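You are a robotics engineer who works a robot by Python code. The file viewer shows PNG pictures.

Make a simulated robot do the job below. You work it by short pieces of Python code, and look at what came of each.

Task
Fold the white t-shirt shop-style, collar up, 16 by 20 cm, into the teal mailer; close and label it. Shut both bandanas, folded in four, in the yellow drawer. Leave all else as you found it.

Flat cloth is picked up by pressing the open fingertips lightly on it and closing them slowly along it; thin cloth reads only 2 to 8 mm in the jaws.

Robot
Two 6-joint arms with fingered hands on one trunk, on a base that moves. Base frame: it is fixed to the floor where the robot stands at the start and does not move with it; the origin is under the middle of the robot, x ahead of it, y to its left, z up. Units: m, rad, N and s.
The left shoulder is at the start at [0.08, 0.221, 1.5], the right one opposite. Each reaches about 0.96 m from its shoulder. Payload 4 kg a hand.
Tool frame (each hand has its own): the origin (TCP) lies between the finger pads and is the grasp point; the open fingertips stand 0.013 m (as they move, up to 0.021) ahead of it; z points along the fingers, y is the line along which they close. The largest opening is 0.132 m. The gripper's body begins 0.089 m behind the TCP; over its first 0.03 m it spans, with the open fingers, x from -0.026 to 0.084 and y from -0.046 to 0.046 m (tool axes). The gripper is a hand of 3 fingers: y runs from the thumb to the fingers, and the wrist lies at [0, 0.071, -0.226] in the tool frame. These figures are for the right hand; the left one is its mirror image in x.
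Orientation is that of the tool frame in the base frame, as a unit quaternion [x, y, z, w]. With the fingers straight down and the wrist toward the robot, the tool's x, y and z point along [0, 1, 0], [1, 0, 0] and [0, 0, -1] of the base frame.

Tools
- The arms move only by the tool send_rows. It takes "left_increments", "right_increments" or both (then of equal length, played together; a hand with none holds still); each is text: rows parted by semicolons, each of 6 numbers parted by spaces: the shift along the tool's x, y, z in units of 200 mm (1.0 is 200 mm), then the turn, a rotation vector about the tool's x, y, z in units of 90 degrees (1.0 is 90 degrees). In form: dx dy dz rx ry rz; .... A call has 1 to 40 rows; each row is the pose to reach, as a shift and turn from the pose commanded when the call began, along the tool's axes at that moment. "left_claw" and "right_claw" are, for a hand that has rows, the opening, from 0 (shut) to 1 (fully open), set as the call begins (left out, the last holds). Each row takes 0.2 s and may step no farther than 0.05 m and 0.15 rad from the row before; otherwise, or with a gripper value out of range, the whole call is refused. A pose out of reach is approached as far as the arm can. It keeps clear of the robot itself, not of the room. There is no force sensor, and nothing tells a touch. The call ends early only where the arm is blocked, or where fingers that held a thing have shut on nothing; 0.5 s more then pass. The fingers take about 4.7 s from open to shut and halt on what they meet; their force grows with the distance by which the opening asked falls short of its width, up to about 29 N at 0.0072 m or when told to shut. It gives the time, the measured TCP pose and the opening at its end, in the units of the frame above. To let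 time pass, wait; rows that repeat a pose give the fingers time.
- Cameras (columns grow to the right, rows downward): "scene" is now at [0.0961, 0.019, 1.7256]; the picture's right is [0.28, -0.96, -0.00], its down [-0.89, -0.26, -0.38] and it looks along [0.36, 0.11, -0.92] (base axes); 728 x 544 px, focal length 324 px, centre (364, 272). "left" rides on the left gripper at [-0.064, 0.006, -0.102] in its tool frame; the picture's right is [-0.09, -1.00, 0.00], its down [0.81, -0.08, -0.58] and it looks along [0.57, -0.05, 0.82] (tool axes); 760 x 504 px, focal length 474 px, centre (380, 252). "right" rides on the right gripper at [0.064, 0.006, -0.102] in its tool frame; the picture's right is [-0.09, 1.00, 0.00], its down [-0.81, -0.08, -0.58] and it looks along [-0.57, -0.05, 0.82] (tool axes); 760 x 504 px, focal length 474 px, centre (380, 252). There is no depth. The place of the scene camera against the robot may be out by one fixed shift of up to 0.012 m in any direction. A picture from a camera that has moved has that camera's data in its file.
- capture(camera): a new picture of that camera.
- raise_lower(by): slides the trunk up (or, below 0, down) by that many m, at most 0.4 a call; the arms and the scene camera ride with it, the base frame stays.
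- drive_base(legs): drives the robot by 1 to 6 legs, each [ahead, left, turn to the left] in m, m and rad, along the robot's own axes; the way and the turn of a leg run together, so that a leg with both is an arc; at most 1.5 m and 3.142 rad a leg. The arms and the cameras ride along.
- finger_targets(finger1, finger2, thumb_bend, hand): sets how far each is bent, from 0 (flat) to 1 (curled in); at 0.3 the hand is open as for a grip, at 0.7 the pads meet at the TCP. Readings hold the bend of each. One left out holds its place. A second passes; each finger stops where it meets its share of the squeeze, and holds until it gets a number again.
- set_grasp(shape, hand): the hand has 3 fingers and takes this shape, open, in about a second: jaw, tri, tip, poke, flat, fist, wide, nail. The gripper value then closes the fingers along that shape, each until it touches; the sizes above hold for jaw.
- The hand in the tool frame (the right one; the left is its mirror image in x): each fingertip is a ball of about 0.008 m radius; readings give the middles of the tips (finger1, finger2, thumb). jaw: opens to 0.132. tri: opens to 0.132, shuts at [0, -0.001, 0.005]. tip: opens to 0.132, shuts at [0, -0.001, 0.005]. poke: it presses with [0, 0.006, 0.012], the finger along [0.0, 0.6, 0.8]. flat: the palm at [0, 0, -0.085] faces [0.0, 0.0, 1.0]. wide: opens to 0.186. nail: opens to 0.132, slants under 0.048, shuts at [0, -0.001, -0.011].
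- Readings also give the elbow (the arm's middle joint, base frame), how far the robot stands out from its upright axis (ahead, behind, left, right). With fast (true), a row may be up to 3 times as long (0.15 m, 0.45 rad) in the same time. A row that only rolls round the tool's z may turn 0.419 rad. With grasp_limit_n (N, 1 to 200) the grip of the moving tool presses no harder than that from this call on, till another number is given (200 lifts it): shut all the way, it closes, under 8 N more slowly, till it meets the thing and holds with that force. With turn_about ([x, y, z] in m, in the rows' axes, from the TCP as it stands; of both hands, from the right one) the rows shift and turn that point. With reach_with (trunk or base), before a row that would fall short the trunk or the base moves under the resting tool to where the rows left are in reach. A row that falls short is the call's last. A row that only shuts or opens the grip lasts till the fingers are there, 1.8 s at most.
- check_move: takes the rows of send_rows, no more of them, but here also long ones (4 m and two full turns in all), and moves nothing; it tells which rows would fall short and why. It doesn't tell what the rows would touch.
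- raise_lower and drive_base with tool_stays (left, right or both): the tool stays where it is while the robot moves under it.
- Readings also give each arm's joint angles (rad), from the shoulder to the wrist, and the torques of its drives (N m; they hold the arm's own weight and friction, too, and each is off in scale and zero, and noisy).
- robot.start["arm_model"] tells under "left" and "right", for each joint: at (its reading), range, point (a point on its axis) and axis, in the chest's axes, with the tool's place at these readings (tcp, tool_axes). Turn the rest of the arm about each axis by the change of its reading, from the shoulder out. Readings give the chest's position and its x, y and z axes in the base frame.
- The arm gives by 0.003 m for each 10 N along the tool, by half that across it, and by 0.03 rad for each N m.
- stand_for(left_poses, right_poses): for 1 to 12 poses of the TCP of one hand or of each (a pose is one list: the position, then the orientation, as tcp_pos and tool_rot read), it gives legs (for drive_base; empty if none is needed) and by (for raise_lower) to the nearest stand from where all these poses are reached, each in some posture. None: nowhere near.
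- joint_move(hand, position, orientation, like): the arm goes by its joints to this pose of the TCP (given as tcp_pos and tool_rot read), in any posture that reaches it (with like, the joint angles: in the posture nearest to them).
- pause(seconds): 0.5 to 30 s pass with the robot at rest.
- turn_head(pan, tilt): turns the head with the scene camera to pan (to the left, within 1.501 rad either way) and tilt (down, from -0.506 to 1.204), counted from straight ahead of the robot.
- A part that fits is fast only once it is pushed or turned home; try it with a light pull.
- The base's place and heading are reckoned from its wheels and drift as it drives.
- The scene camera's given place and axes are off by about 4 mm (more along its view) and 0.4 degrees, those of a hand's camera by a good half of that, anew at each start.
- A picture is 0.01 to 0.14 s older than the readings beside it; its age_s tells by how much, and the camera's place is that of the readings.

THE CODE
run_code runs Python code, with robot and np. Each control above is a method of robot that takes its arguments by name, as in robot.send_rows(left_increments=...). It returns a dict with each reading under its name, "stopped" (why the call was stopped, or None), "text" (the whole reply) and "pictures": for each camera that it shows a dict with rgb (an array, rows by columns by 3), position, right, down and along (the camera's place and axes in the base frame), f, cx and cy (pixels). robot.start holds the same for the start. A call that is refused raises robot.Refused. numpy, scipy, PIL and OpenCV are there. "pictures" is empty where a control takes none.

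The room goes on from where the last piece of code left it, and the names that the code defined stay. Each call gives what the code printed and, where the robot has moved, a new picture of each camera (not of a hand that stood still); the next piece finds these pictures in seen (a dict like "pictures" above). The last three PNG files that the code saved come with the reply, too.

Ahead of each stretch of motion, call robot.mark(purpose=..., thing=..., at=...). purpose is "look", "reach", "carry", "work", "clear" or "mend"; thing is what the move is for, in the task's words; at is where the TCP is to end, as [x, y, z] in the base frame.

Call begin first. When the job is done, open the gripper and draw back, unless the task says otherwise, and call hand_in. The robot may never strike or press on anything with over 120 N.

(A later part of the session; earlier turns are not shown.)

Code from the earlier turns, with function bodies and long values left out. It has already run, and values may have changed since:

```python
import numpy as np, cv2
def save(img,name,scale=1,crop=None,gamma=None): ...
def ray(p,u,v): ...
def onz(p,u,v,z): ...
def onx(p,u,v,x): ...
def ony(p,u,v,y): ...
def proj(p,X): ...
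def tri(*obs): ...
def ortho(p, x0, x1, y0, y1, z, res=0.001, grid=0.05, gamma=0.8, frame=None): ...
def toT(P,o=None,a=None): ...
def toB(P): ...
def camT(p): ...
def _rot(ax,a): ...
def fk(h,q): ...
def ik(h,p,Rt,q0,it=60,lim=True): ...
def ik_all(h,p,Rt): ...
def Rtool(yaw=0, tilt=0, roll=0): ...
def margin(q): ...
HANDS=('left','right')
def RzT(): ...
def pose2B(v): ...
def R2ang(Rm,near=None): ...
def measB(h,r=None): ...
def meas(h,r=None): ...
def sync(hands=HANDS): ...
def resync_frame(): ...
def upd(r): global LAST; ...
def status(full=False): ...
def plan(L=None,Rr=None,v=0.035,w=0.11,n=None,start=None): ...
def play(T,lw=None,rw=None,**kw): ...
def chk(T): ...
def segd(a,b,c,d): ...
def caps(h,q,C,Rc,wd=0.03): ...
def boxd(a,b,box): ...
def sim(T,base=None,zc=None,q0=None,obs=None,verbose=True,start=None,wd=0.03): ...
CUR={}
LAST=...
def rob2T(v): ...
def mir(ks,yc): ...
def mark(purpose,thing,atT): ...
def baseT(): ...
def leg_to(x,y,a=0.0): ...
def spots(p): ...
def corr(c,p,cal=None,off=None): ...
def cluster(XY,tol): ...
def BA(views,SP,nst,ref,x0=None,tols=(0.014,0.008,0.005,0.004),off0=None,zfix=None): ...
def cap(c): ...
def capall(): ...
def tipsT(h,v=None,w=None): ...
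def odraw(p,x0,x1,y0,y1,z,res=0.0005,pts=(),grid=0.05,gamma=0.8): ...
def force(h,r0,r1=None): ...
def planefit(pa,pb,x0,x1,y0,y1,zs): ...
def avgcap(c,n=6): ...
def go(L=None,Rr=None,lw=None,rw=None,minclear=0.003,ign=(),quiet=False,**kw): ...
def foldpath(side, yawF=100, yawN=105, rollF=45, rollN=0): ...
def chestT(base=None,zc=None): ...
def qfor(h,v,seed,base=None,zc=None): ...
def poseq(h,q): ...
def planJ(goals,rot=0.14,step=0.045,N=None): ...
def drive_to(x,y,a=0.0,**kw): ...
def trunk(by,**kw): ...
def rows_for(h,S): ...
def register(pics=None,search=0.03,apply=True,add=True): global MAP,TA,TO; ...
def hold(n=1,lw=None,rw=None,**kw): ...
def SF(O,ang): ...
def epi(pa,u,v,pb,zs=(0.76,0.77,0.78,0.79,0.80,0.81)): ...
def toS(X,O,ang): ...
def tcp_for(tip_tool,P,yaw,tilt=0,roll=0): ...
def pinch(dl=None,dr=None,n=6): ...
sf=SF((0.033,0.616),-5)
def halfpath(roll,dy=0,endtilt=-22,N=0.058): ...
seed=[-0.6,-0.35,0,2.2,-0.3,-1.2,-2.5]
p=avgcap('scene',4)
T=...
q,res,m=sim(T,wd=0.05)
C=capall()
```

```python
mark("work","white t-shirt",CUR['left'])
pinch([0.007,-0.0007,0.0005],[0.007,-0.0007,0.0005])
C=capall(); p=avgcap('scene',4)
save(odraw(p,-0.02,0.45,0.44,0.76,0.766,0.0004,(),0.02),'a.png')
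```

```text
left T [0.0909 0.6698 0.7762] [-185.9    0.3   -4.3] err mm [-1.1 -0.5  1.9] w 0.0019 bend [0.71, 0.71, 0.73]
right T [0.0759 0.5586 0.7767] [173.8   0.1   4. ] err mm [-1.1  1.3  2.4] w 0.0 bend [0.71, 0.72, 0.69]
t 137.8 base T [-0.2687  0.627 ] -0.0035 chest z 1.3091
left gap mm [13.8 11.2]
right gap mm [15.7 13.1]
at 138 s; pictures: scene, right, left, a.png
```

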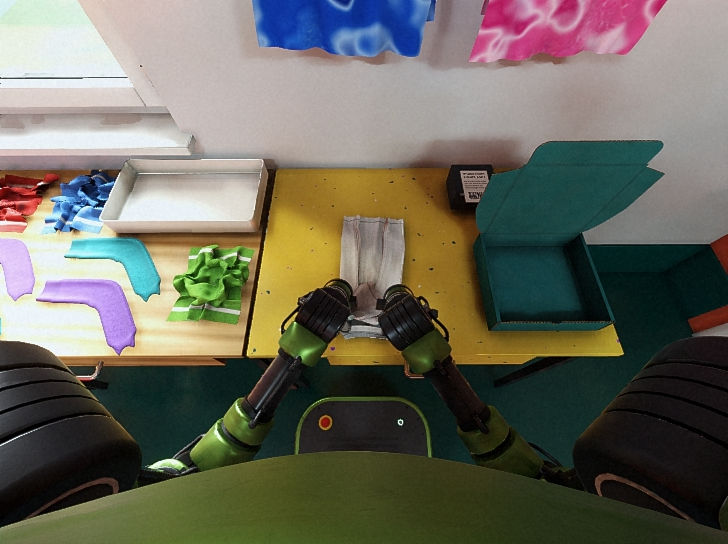

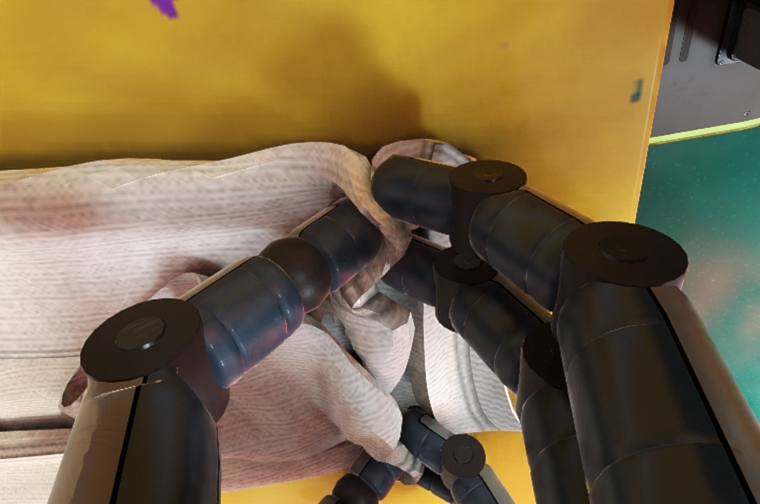

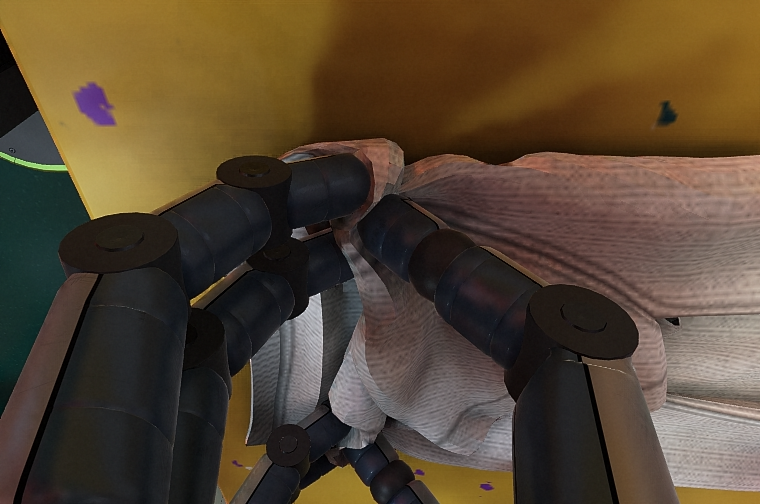

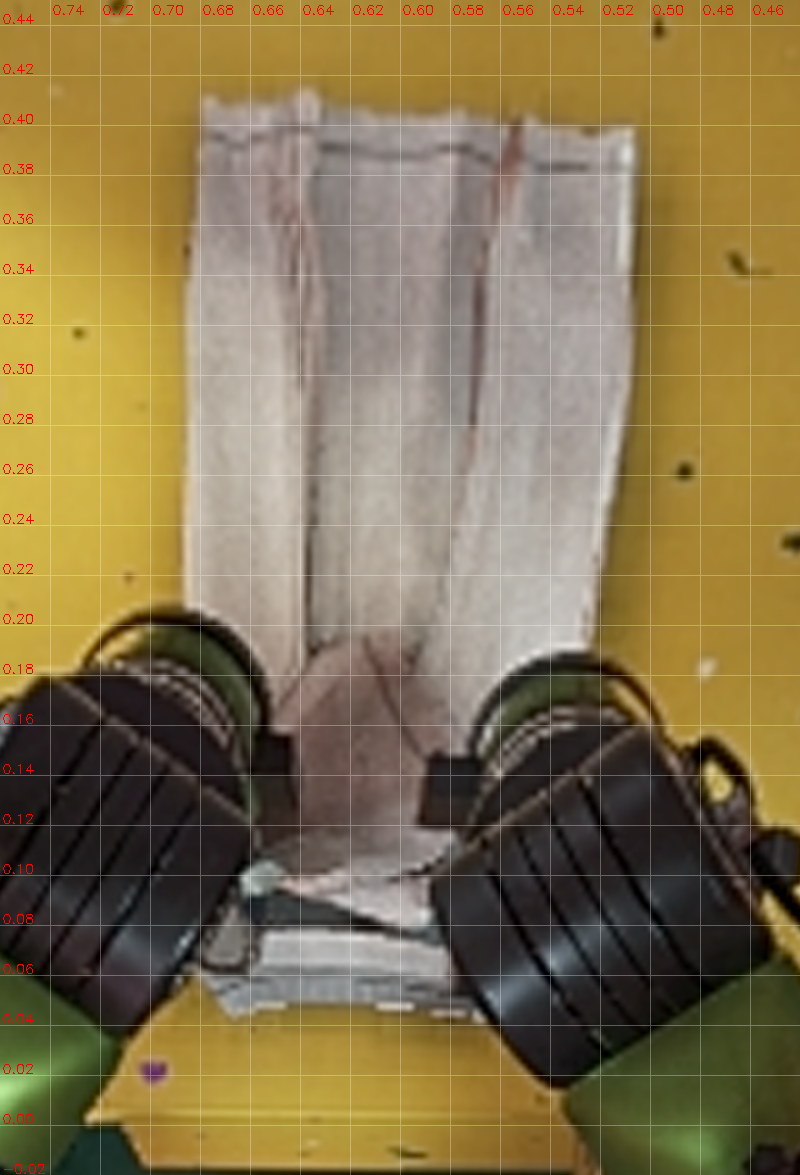

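```python
sf=SF((0.0845,0.614),-4)
L=[];Rr=[]
for u,z,t,k,du in((0.028,0.848,0,0.2,0.003),(0.125,0.893,-10,0.6,0.001),(0.215,0.865,-22,1,0),(0.267,0.805,-32,1,0)):
    L.append(sf(u+du,0.057,z,-186+5*k,t,-5)); Rr.append(sf(u-du,-0.057,z,174-1*k,t,5))
mark("work","white t-shirt",L[-1])
go(L,Rr,v=0.022)
C=capall(); p=avgcap('scene',4)
save(odraw(p,0.1,0.5,0.44,0.76,0.772,0.0004,(),0.02),'a.png')
```

```text
rows 18
  left {'err': 0.0, 'marg': 0.131, 'dq': 0.172, 'j4': 0.865, 'at': (17, 7)} q [-0.28  0.74  0.    0.87  0.06 -1.45 -2.87]
  right {'err': 0.0, 'marg': 0.167, 'dq': 0.159, 'j4': 0.998, 'at': (17, 7)} q [-0.21  0.67  0.    1.   -0.02 -1.54 -2.83]
  clear {'arms': (0.028, 17, 'wrist', 'wrist')}
left T [0.3545 0.6522 0.8054] [-180.7  -32.    -5. ] err mm [-0.3 -0.   0.4] w 0.0017 bend [0.71, 0.71, 0.73]
right T [0.3472 0.539  0.8051] [172.9 -31.9   5. ] err mm [0.3 0.5 0.1] w 0.0 bend [0.72, 0.72, 0.69]
t 142.3 base T [-0.2687  0.627 ] -0.0035 chest z 1.3092
at 142 s; pictures: scene, right, left, a.png
```

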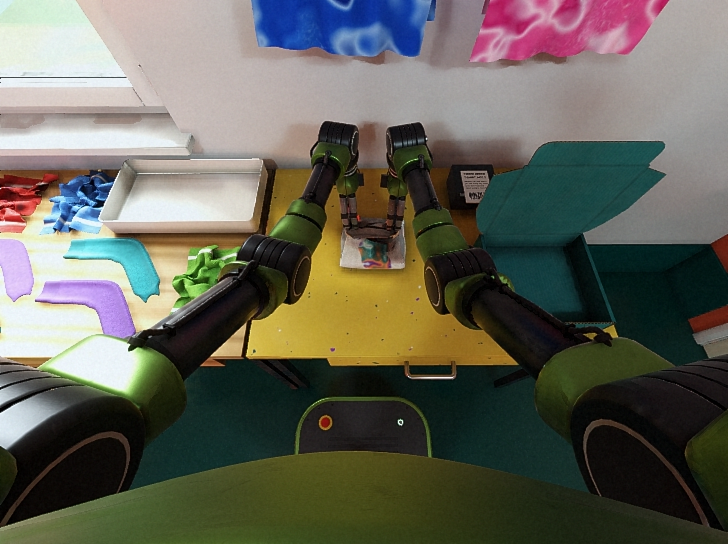

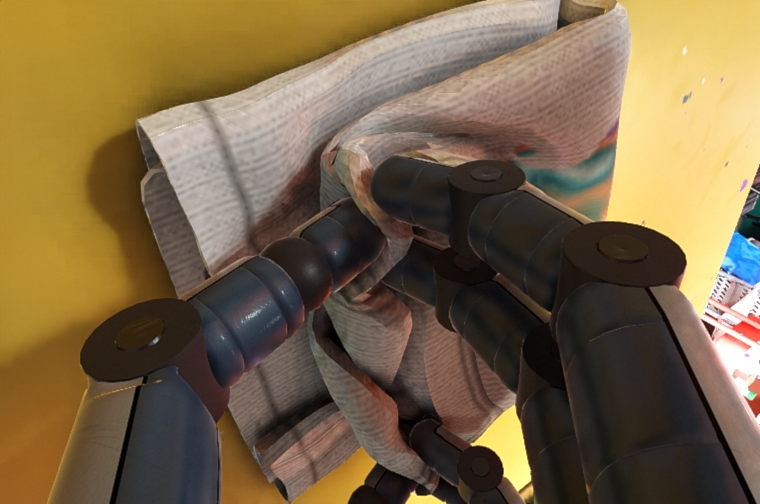

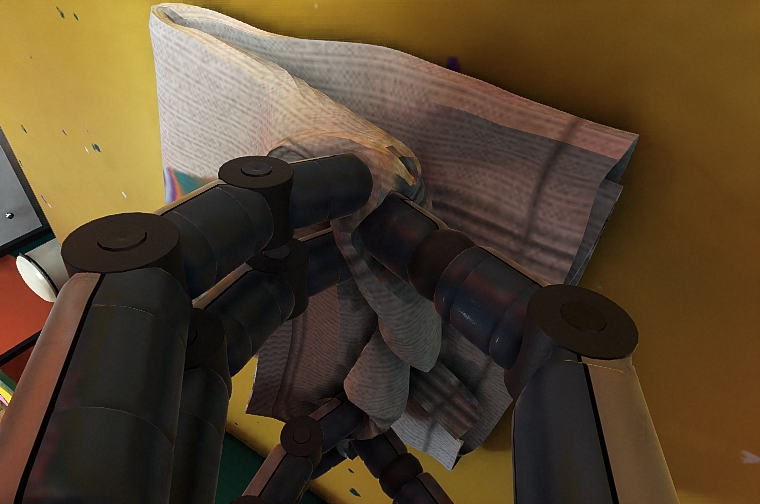

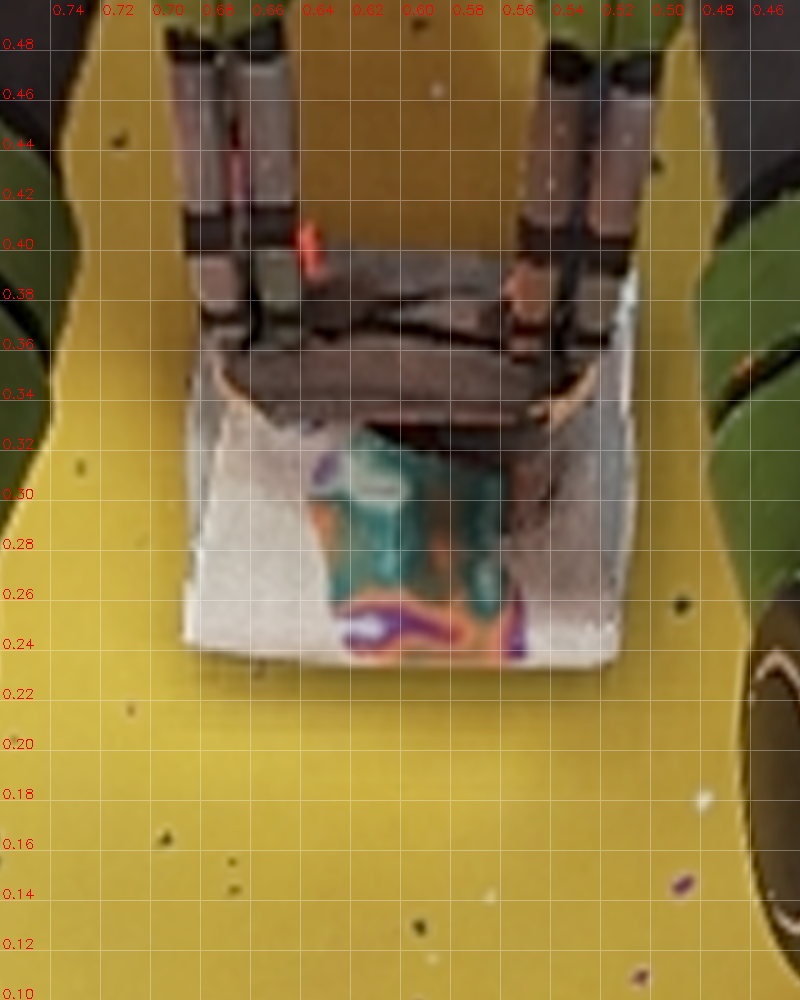

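```python
L=[];Rr=[]
for u,z,t in((0.252,0.828,-32),(0.236,0.828,-34),(0.243,0.803,-36)):
    L.append(sf(u,0.057,z,-181,t,-5)); Rr.append(sf(u,-0.057,z,173,t,5))
go(L,Rr,v=0.012)
C=capall(); p=avgcap('scene',4)
save(odraw(p,0.1,0.5,0.44,0.76,0.772,0.0004,(),0.02),'a.png')
```

```text
rows 7
  left {'err': 0.0, 'marg': 0.132, 'dq': 0.08, 'j4': 0.905, 'at': (6, 7)} q [-0.28  0.71  0.    0.9   0.08 -1.52 -2.87]
  right {'err': 0.0, 'marg': 0.168, 'dq': 0.071, 'j4': 1.026, 'at': (6, 7)} q [-0.21  0.64  0.    1.03 -0.01 -1.61 -2.83]
  clear {'arms': (0.027, 6, 'wrist', 'wrist'), 'rail': (0.076, 1, 'left', 'wrist')}
left T [0.3299 0.6538 0.8034] [-180.9  -35.9   -5. ] err mm [-1.  -0.2  0.4] w 0.0017 bend [0.71, 0.71, 0.73]
right T [0.3226 0.5407 0.8033] [173.  -36.1   5. ] err mm [-0.3  0.5  0.3] w 0.0 bend [0.72, 0.72, 0.69]
t 144.1 base T [-0.2687  0.627 ] -0.0035 chest z 1.3092
at 148 s; pictures: scene, right, left, a.png
```

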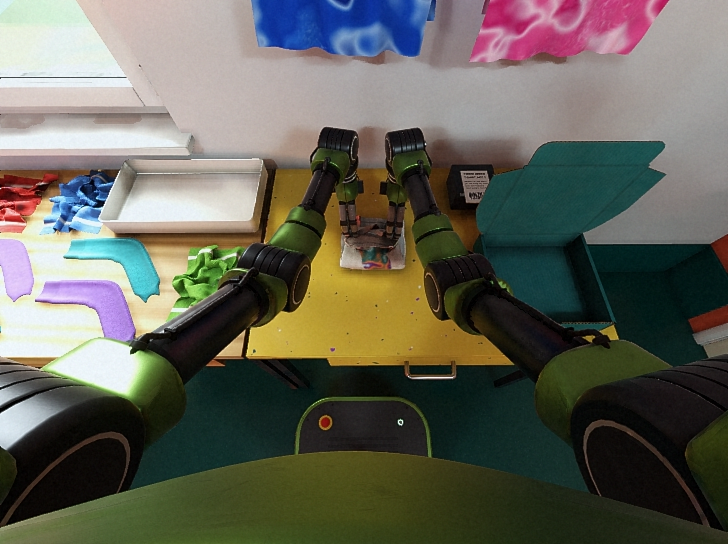

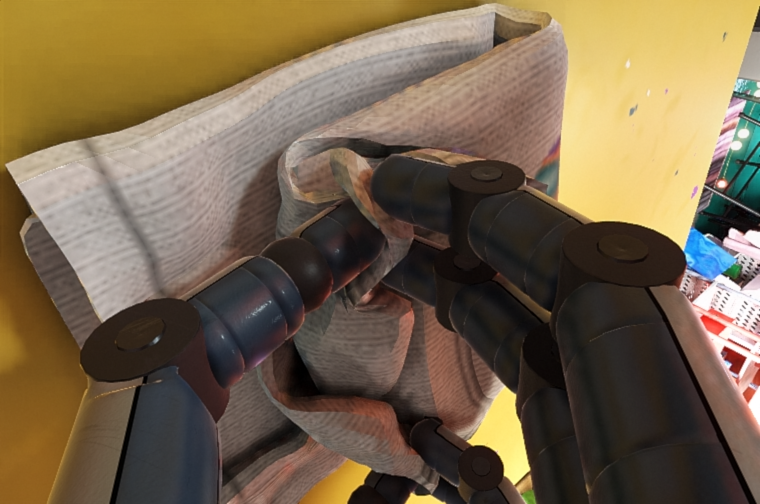

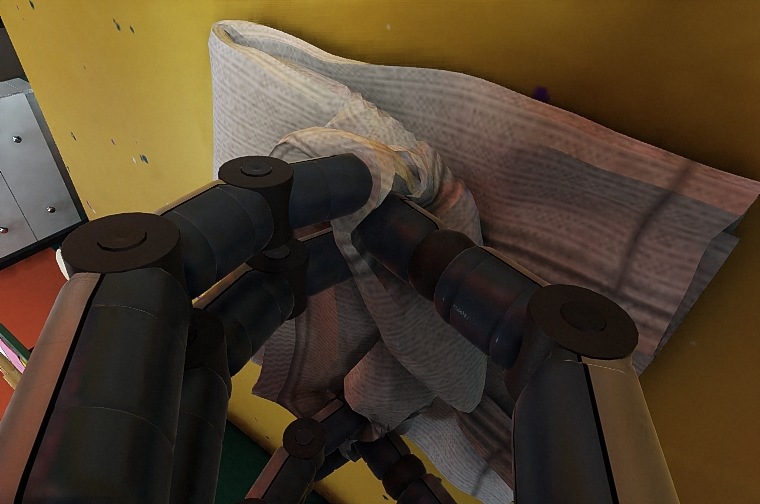

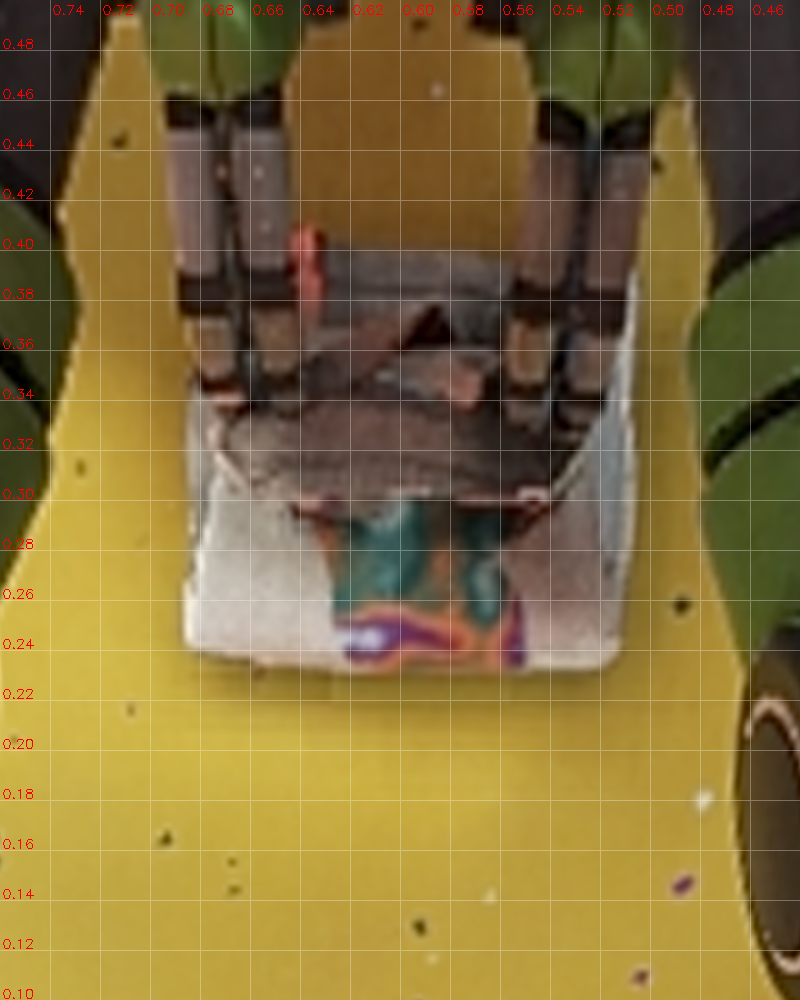

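```python
go([sf(0.263,0.058,0.806,-181,-36,-5)],[sf(0.263,-0.058,0.806,173,-36,5)],v=0.012,quiet=True)
mark("clear","white t-shirt",CUR['left'])
go([sf(0.268,0.058,0.809,-181,-36,-5)],[sf(0.268,-0.058,0.809,173,-36,5)],n=[4],lw=0.028,rw=0.028,quiet=True)
C=capall(); p=avgcap('scene',4)
save(odraw(p,0.1,0.5,0.44,0.76,0.772,0.0004,(),0.02),'a.png')
```

```text
left T [0.3501 0.6535 0.8061] [-181.   -35.7   -4.8] err mm [-0.8 -0.   0.1] w 0.0017 bend [0.71, 0.71, 0.73]
right T [0.3432 0.5382 0.8062] [173. -36.   5.] err mm [0.4 0.4 0.2] w 0.0 bend [0.72, 0.72, 0.69]
t 149.7 base T [-0.2687  0.627 ] -0.0035 chest z 1.3092
left T [0.3553 0.6534 0.8093] [-180.9  -35.8   -4.9] err mm [-0.6  0.3  0.3] w 0.0288 bend [0.61, 0.61, 0.61]
right T [0.3482 0.538  0.8091] [173. -36.   5.] err mm [0.4 0.6 0.1] w 0.03 bend [0.61, 0.61, 0.61]
t 151.3 base T [-0.2687  0.627 ] -0.0035 chest z 1.3092
at 152 s; pictures: scene, right, left, a.png
```

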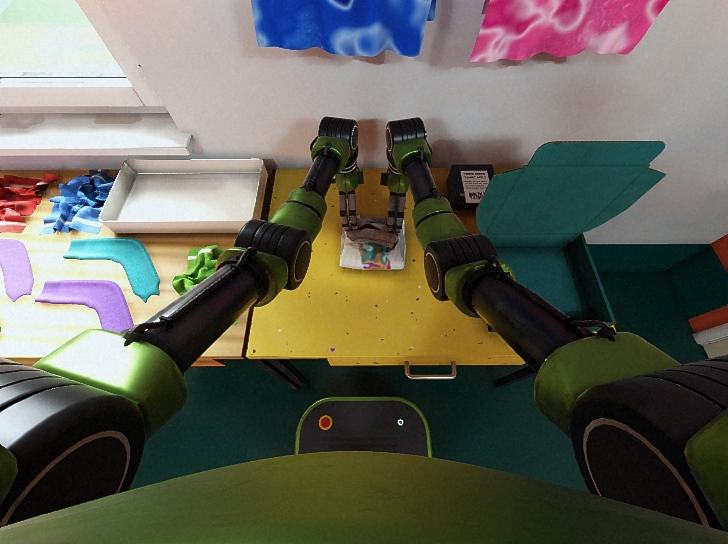

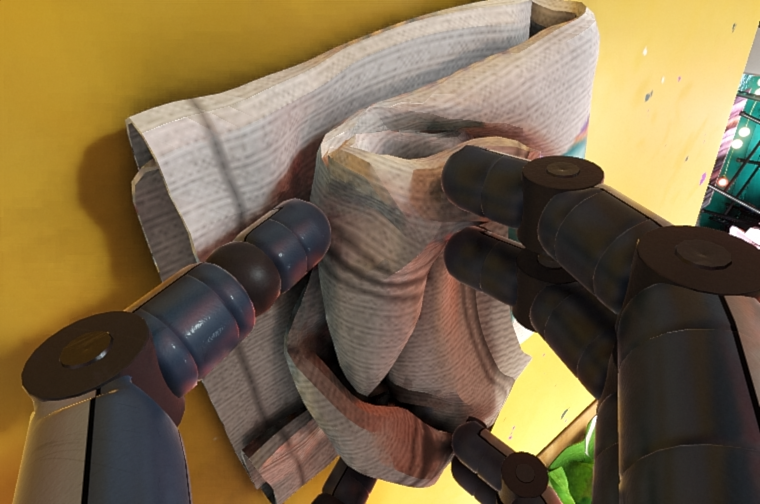

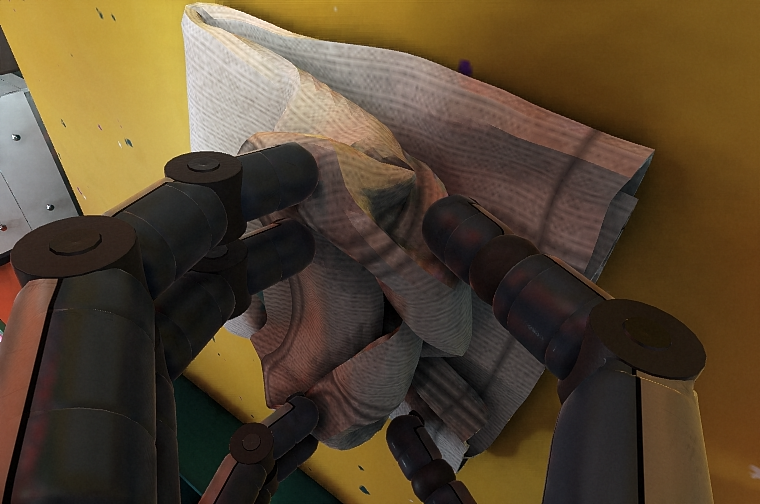

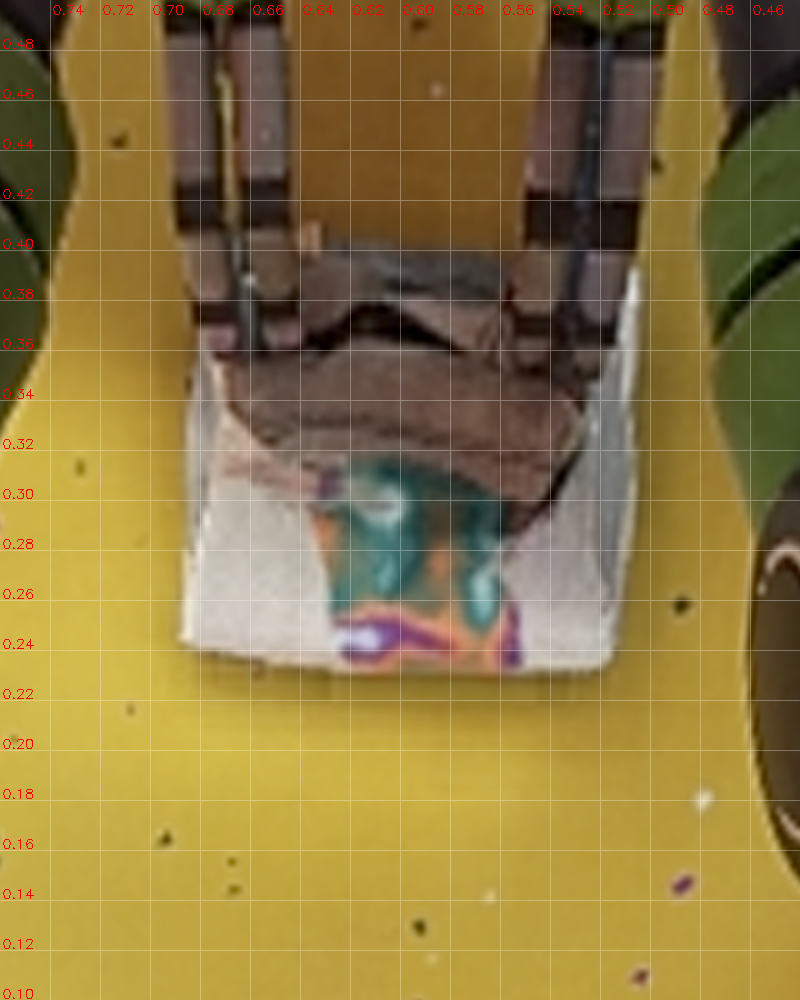

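```python
mark("work","white t-shirt",sf(0.225,0.055,0.85,0))
go([sf(0.278,0.058,0.835,-181,-30,-5),sf(0.255,0.058,0.855,-181,-8,-6),sf(0.225,0.056,0.848,-182,14,-6)],
   [sf(0.278,-0.058,0.835,173,-30,5),sf(0.255,-0.058,0.855,174,-8,6),sf(0.225,-0.056,0.848,175,14,6)],v=0.02)
hold(1,lw=0.10,rw=0.10)
C=capall(); p=avgcap('scene',4)
save(odraw(p,0.1,0.5,0.44,0.76,0.785,0.0004,(),0.02),'a.png')
```

```text
rows 10
  left {'err': 0.0, 'marg': 0.124, 'dq': 0.195, 'j4': 0.806, 'at': (0, 7)} q [-0.42  0.13  0.    1.87 -0.29 -1.1  -2.7 ]
  right {'err': 0.0, 'marg': 0.159, 'dq': 0.18, 'j4': 0.95, 'at': (0, 7)} q [-0.32  0.07  0.    1.95 -0.28 -1.12 -2.67]
  clear {'arms': (0.029, 0, 'wrist', 'wrist'), 'rail': (0.058, 1, 'left', 'wrist')}
left T [0.3115 0.6547 0.8487] [-182.    14.2   -6.1] err mm [-1.3  0.5  0.7] w 0.0286 bend [0.61, 0.61, 0.61]
right T [0.3055 0.543  0.848 ] [175.   14.1   5.9] err mm [0.5 0.6 0. ] w 0.03 bend [0.61, 0.61, 0.61]
t 154.3 base T [-0.2687  0.627 ] -0.0035 chest z 1.3092
left T [0.3112 0.6547 0.8486] [-182.    14.1   -6.1] err mm [-1.6  0.6  0.6] w 0.101 bend [0.4, 0.4, 0.39]
right T [0.3053 0.543  0.8481] [175.   14.1   5.9] err mm [0.3 0.6 0.1] w 0.1003 bend [0.4, 0.4, 0.4]
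t 155.4 base T [-0.2687  0.627 ] -0.0035 chest z 1.3092
at 155 s; pictures: scene, right, left, a.png
```

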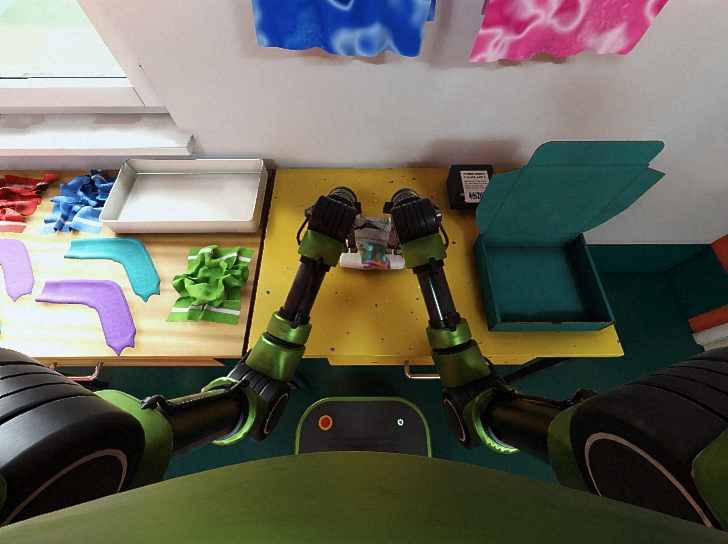

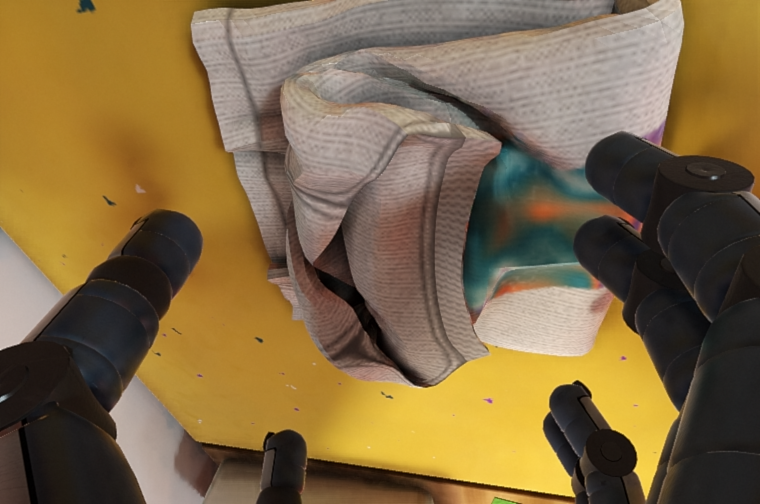

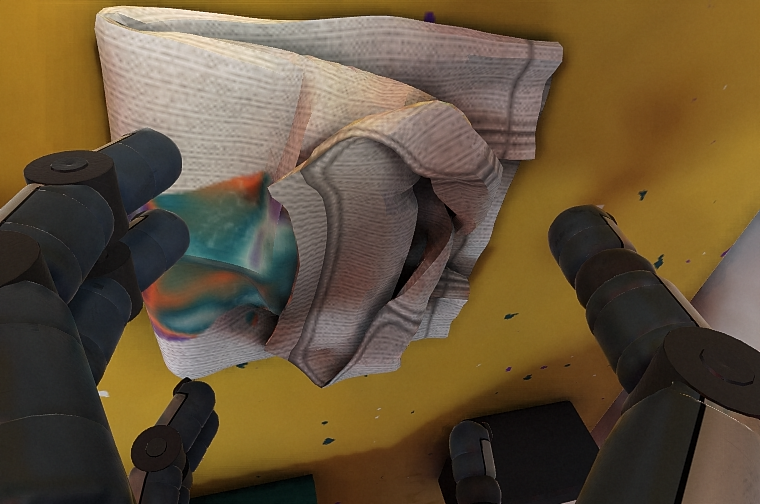

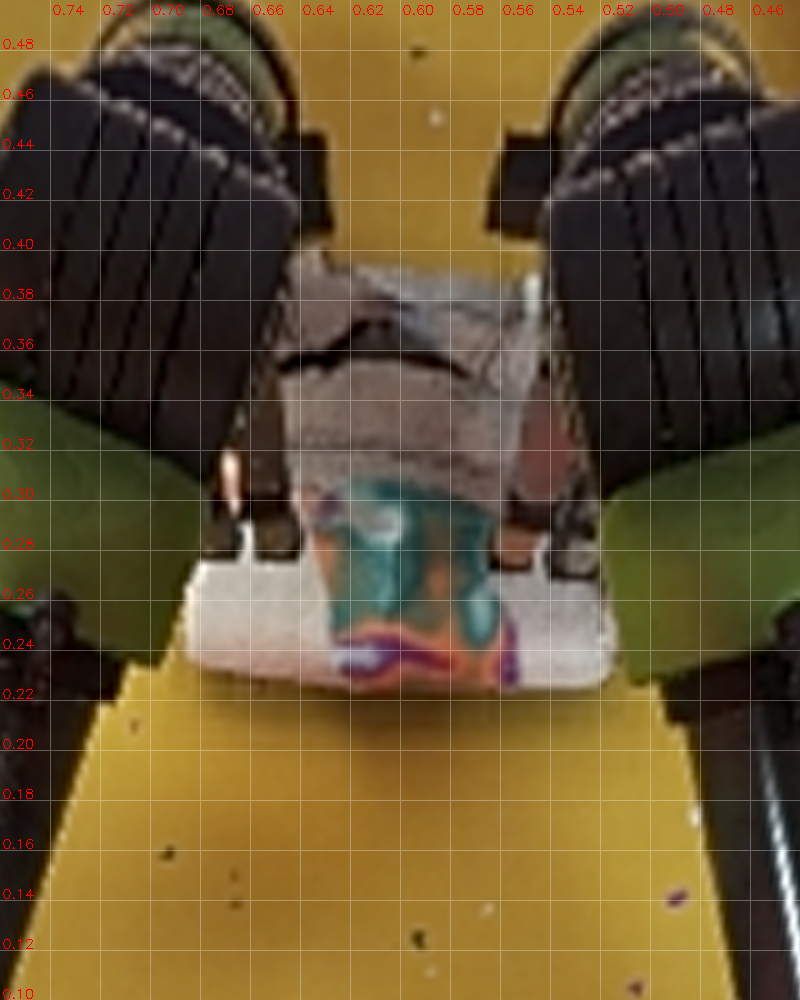

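```python
l,r_=C['left'],C['right']
print('L peak',tri((l,268,188),(r_,489,353)))
print('R peak',tri((l,265,349),(r_,502,148)))
print('R corner',tri((l,323,387),(r_,405,128)))
print('L corner',tri((l,352,125),(r_,428,386)))
def stereo(l,r_,x0,x1,y0,y1,zs=np.arange(0.76,0.83,0.001),res=0.0005,win=13):
    best=None
    for z in zs:
        ims=[]
        for p_ in(l,r_):
            a=ortho(p_,x0,x1,y0,y1,z,res,None,1.0).astype(np.float32); a=np.log(a+10); a=cv2.GaussianBlur(a,(0,0),1.2)-cv2.GaussianBlur(a,(0,0),10); ims.append(a)
        f=lambda v:cv2.GaussianBlur(v.sum(2),(0,0),win)
        sc=f(ims[0]*ims[1])/np.sqrt(f(ims[0]**2)*f(ims[1]**2)+1e-9)
        if best is None: best=sc.copy(); Z=np.full(sc.shape,z)
        m=sc>best; best[m]=sc[m]; Z[m]=z
    return Z,best
Z,sc=stereo(l,r_,0.22,0.40,0.52,0.68)
print('y:',np.round(0.68-np.arange(10,320,30)*0.0005,3))
for i in range(10,360,20): print(round(0.40-i*0.0005,3),' '.join(('%.3f'%Z[i,j] if sc[i,j]>0.55 else '  -  ') for j in range(10,320,30)))
```

```text
L peak (array([0.2867, 0.643 , 0.8088]), [0.0004, 0.0004])
R peak (array([0.2789, 0.5478, 0.7999]), [0.0001, 0.0001])
R corner (array([0.3044, 0.531 , 0.8143]), [0.0001, 0.0001])
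L corner (array([0.3144, 0.6661, 0.8129]), [0.0021, 0.0021])
y: [0.675 0.66  0.645 0.63  0.615 0.6   0.585 0.57  0.555 0.54  0.525]
0.395   -     -     -     -     -   0.775 0.774 0.763 0.794 0.782 0.778
0.385   -     -     -   0.800 0.808   -   0.781 0.807 0.794 0.781 0.778
0.375   -     -     -   0.801 0.808   -     -   0.807 0.795   -   0.781
0.365   -     -     -     -   0.795 0.829 0.793   -     -     -     -  
0.355   -     -     -     -     -   0.829 0.798   -     -     -     -  
0.345   -     -     -   0.801 0.805 0.788 0.798 0.800   -     -     -  
0.335   -     -     -   0.801 0.797 0.795 0.799 0.800   -     -     -  
0.325   -   0.814   -     -   0.802 0.793 0.799 0.800   -     -     -  
0.315   -     -   0.813 0.807 0.803 0.793 0.793 0.794   -     -     -  
0.305   -     -     -   0.808 0.806 0.797 0.795 0.794 0.795   -     -  
0.295   -     -     -     -   0.803 0.800 0.798 0.795   -     -     -  
0.285   -     -     -     -     -   0.800 0.799 0.795   -     -     -  
0.275 0.828   -   0.783 0.783   -     -     -     -     -     -     -  
0.265   -   0.818   -   0.783   -     -     -     -     -     -     -  
0.255 0.776 0.777   -     -     -     -     -     -     -   0.826   -  
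0.245 0.772 0.777   -     -     -     -     -     -     -   0.790 0.785
0.235 0.776   -     -     -     -     -     -     -   0.791 0.790 0.784
0.225   -     -     -     -     -     -     -     -     -   0.789 0.784
at 155 s; pictures: none, as the robot has not moved
```

```python
fl=np.mean(LAST['left_fingertips'][:2],0); fr=np.mean(LAST['right_fingertips'][:2],0)
L=[];Rr=[]
for x,z,t in((0.258,0.805,22),(0.270,0.790,24),(0.303,0.791,24),(0.325,0.813,22),(0.355,0.817,18)):
    dy=-(x-0.28)*0.07
    L.append(tcp_for(fl,[x+0.004,0.654+dy,z+0.001],-182,t,-6)); Rr.append(tcp_for(fr,[x-0.004,0.545+dy,z-0.001],175,t,6))
mark("work","white t-shirt",L[-1])
go(L,Rr,v=[0.015,0.01,0.012,0.012,0.012])
C=capall(); p=avgcap('scene',4)
save(odraw(p,0.1,0.5,0.44,0.76,0.785,0.0004,(),0.02),'a.png')
```

```text
rows 13
  left {'err': 0.0, 'marg': 0.301, 'dq': 0.1, 'j4': 1.555, 'at': (12, 7)} q [-0.36  0.33  0.    1.56 -0.29 -0.9  -2.7 ]
  right {'err': 0.0, 'marg': 0.304, 'dq': 0.111, 'j4': 1.643, 'at': (12, 7)} q [-0.25  0.26  0.    1.64 -0.26 -0.93 -2.7 ]
  clear {'arms': (0.035, 0, 'wrist', 'wrist')}
left T [0.4107 0.65   0.8416] [-181.9   18.    -6.1] err mm [-1.3  0.5  0.7] w 0.101 bend [0.4, 0.39, 0.39]
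right T [0.4036 0.532  0.839 ] [174.8  18.1   5.9] err mm [-0.5 -0.2  0.7] w 0.101 bend [0.4, 0.4, 0.39]
t 158.6 base T [-0.2687  0.627 ] -0.0035 chest z 1.3092
at 163 s; pictures: scene, right, left, a.png
```

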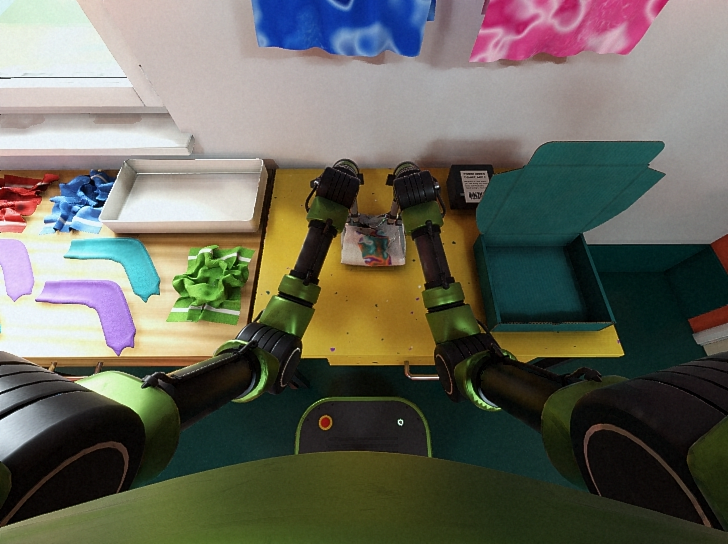

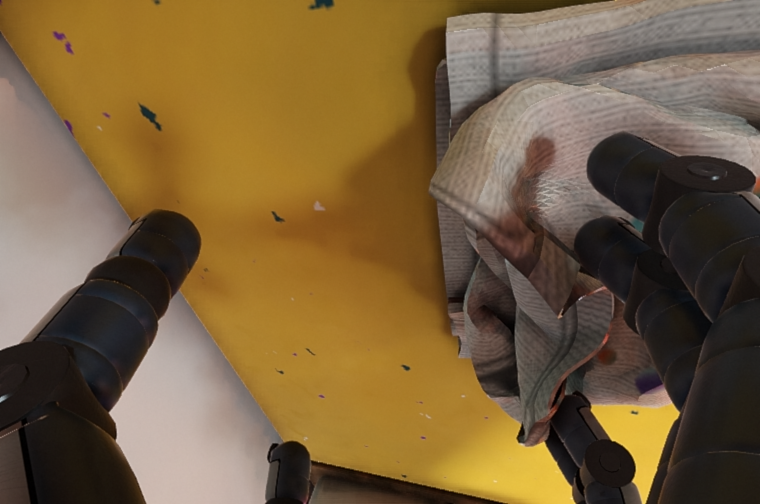

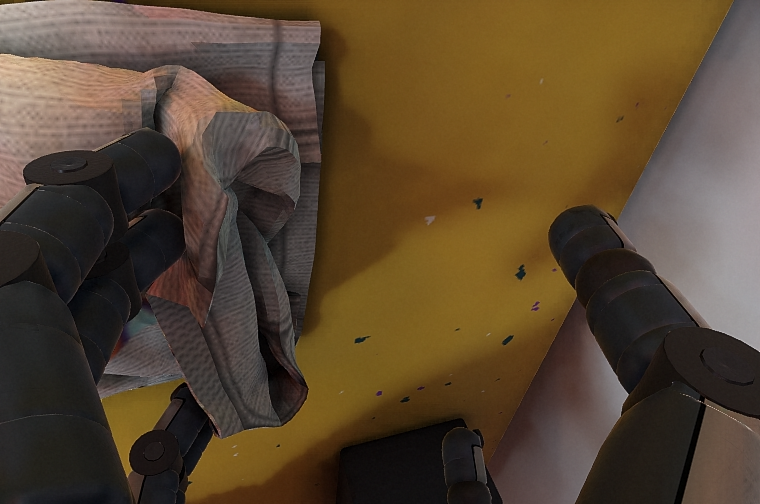

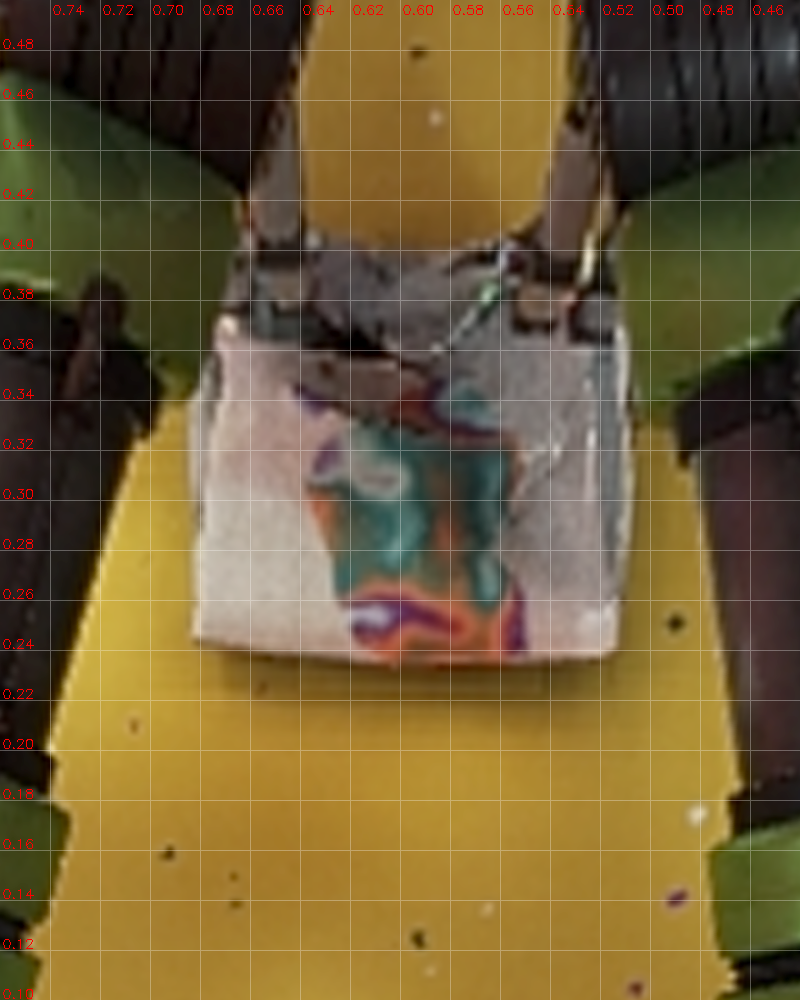

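```python
L=[];Rr=[]
for x,z,t in((0.366,0.833,15),(0.395,0.832,10),(0.418,0.812,6),(0.424,0.796,4)):
    dy=-(x-0.28)*0.07
    L.append(tcp_for(fl,[x+0.004,0.654+dy,z+0.001],-182,t,-6)); Rr.append(tcp_for(fr,[x-0.004,0.547+dy,z-0.001],175,t,6))
go(L,Rr,v=0.012)
C=capall(); p=avgcap('scene',4)
save(odraw(p,0.15,0.5,0.44,0.76,0.785,0.0004,(),0.02),'a.png')
```

```text
rows 10
  left {'err': 0.0, 'marg': 0.211, 'dq': 0.089, 'j4': 0.942, 'at': (9, 7)} q [-0.29  0.69  0.    0.94 -0.14 -0.87 -2.79]
  right {'err': 0.0, 'marg': 0.215, 'dq': 0.081, 'j4': 1.082, 'at': (9, 7)} q [-0.19  0.61  0.    1.08 -0.14 -0.94 -2.79]
  clear {'arms': (0.035, 2, 'wrist', 'wrist'), 'wall': (0.067, 9, 'left', 'th')}
left T [0.4838 0.6434 0.8073] [-182.     4.3   -6. ] err mm [-1.2  0.2  0.8] w 0.101 bend [0.4, 0.39, 0.39]
right T [0.4772 0.5305 0.8044] [175.    4.2   6.1] err mm [ 0.1 -0.3  0.6] w 0.101 bend [0.4, 0.4, 0.39]
t 166.7 base T [-0.2687  0.627 ] -0.0035 chest z 1.3092
at 171 s; pictures: scene, right, left, a.png
```

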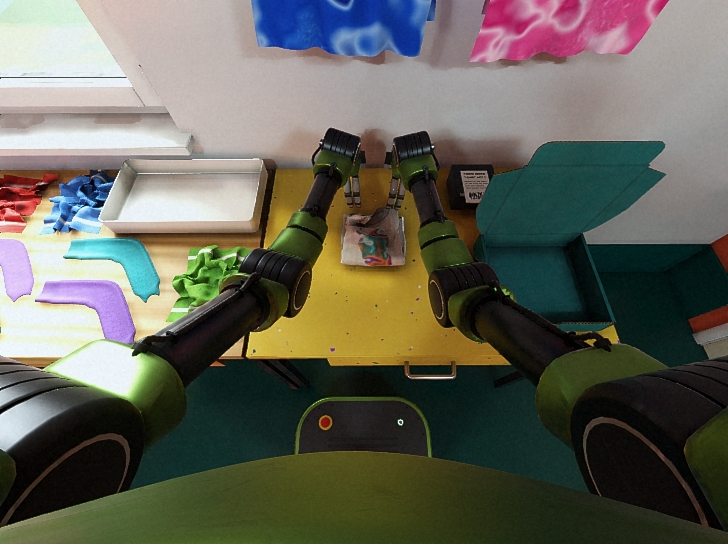

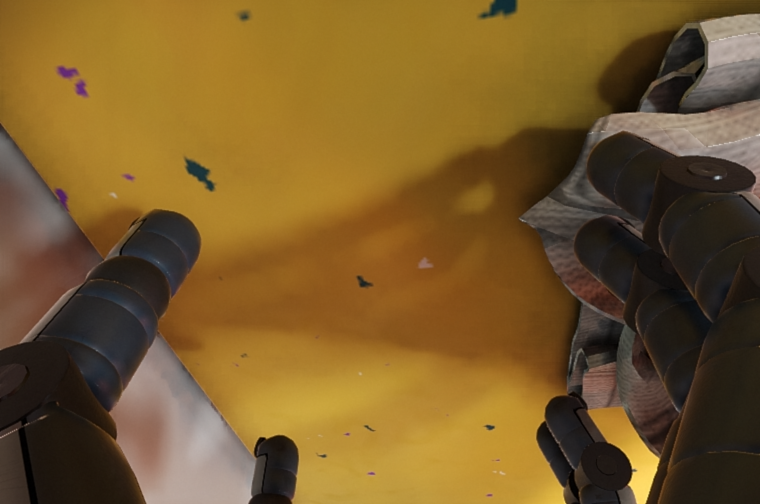

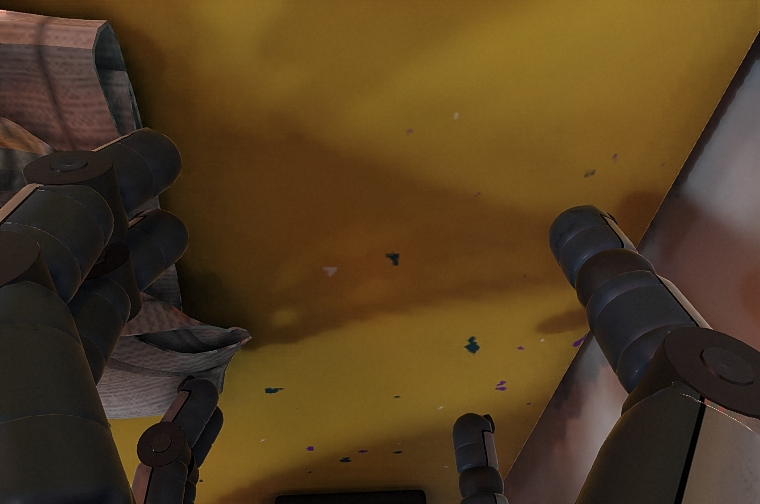

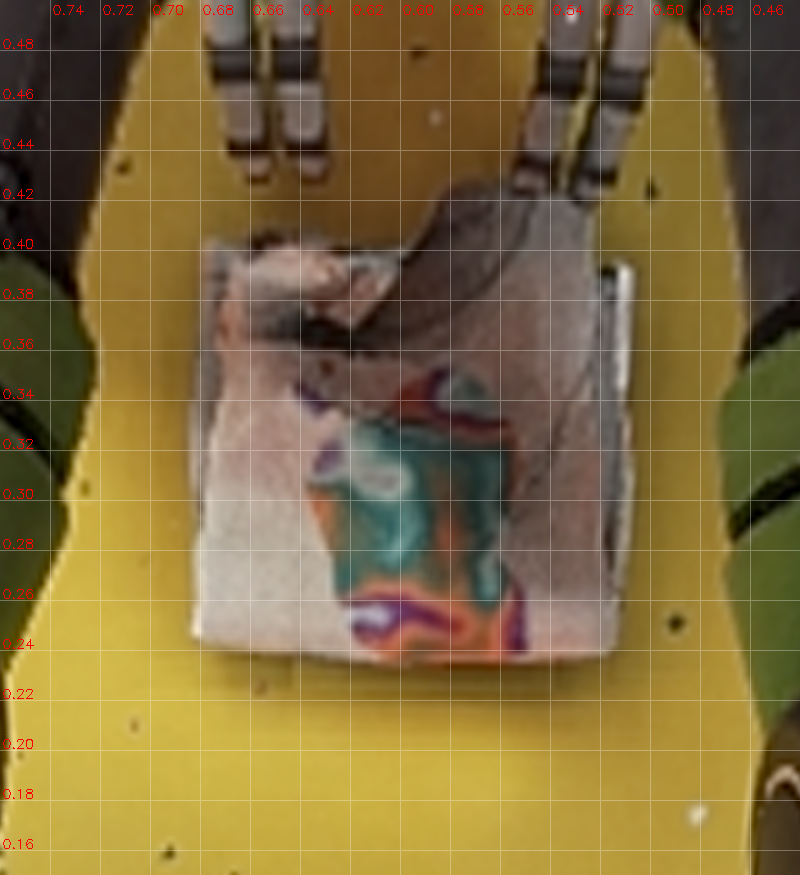

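```python
mark("mend","white t-shirt",[0.39,0.65,0.87])
cr=CUR['right'].copy()
go([CUR['left']+np.array([0.01,0,0.05,0,0,0]),[0.44,0.648,0.885,-182,10,-6],[0.385,0.652,0.88,-182,16,-6]],
   [cr+np.array([-0.001,0,-0.008,0,0,0]),cr+np.array([-0.002,0,-0.016,0,0,0]),cr+np.array([-0.002,0,-0.019,0,0,0])],v=0.025)
C=capall(); p=avgcap('scene',4)
save(odraw(p,0.15,0.5,0.44,0.76,0.785,0.0004,(),0.02),'a.png')
save(avgcap('left',3)['rgb'],'b.png',2,None,0.6)
```

```text
rows 8
  left {'err': 0.0, 'marg': 0.185, 'dq': 0.196, 'j4': 0.965, 'at': (2, 7)} q [-0.37  0.31  0.    1.72 -0.26 -1.07 -2.75]
  right {'err': 0.0, 'marg': 0.216, 'dq': 0.026, 'j4': 1.037, 'at': (0, 7)} q [-0.19  0.6   0.    1.04 -0.14 -0.89 -2.78]
  clear {'arms': (0.038, 0, 'wrist', 'wrist'), 'wall': (0.059, 1, 'left', 'th'), 'rail': (0.051, 2, 'left', 'wrist'), 'disp': (0.078, 7, 'right', 'cam')}
left T [0.3835 0.6531 0.8806] [-182.2   15.9   -6.1] err mm [-1.5  1.1  0.6] w 0.101 bend [0.4, 0.39, 0.39]
right T [0.4749 0.5306 0.7852] [175.    4.3   6. ] err mm [-0.2 -0.2  0.4] w 0.101 bend [0.4, 0.4, 0.39]
t 174.5 base T [-0.2687  0.627 ] -0.0035 chest z 1.3092
at 175 s; pictures: scene, right, left, a.png, b.png
```

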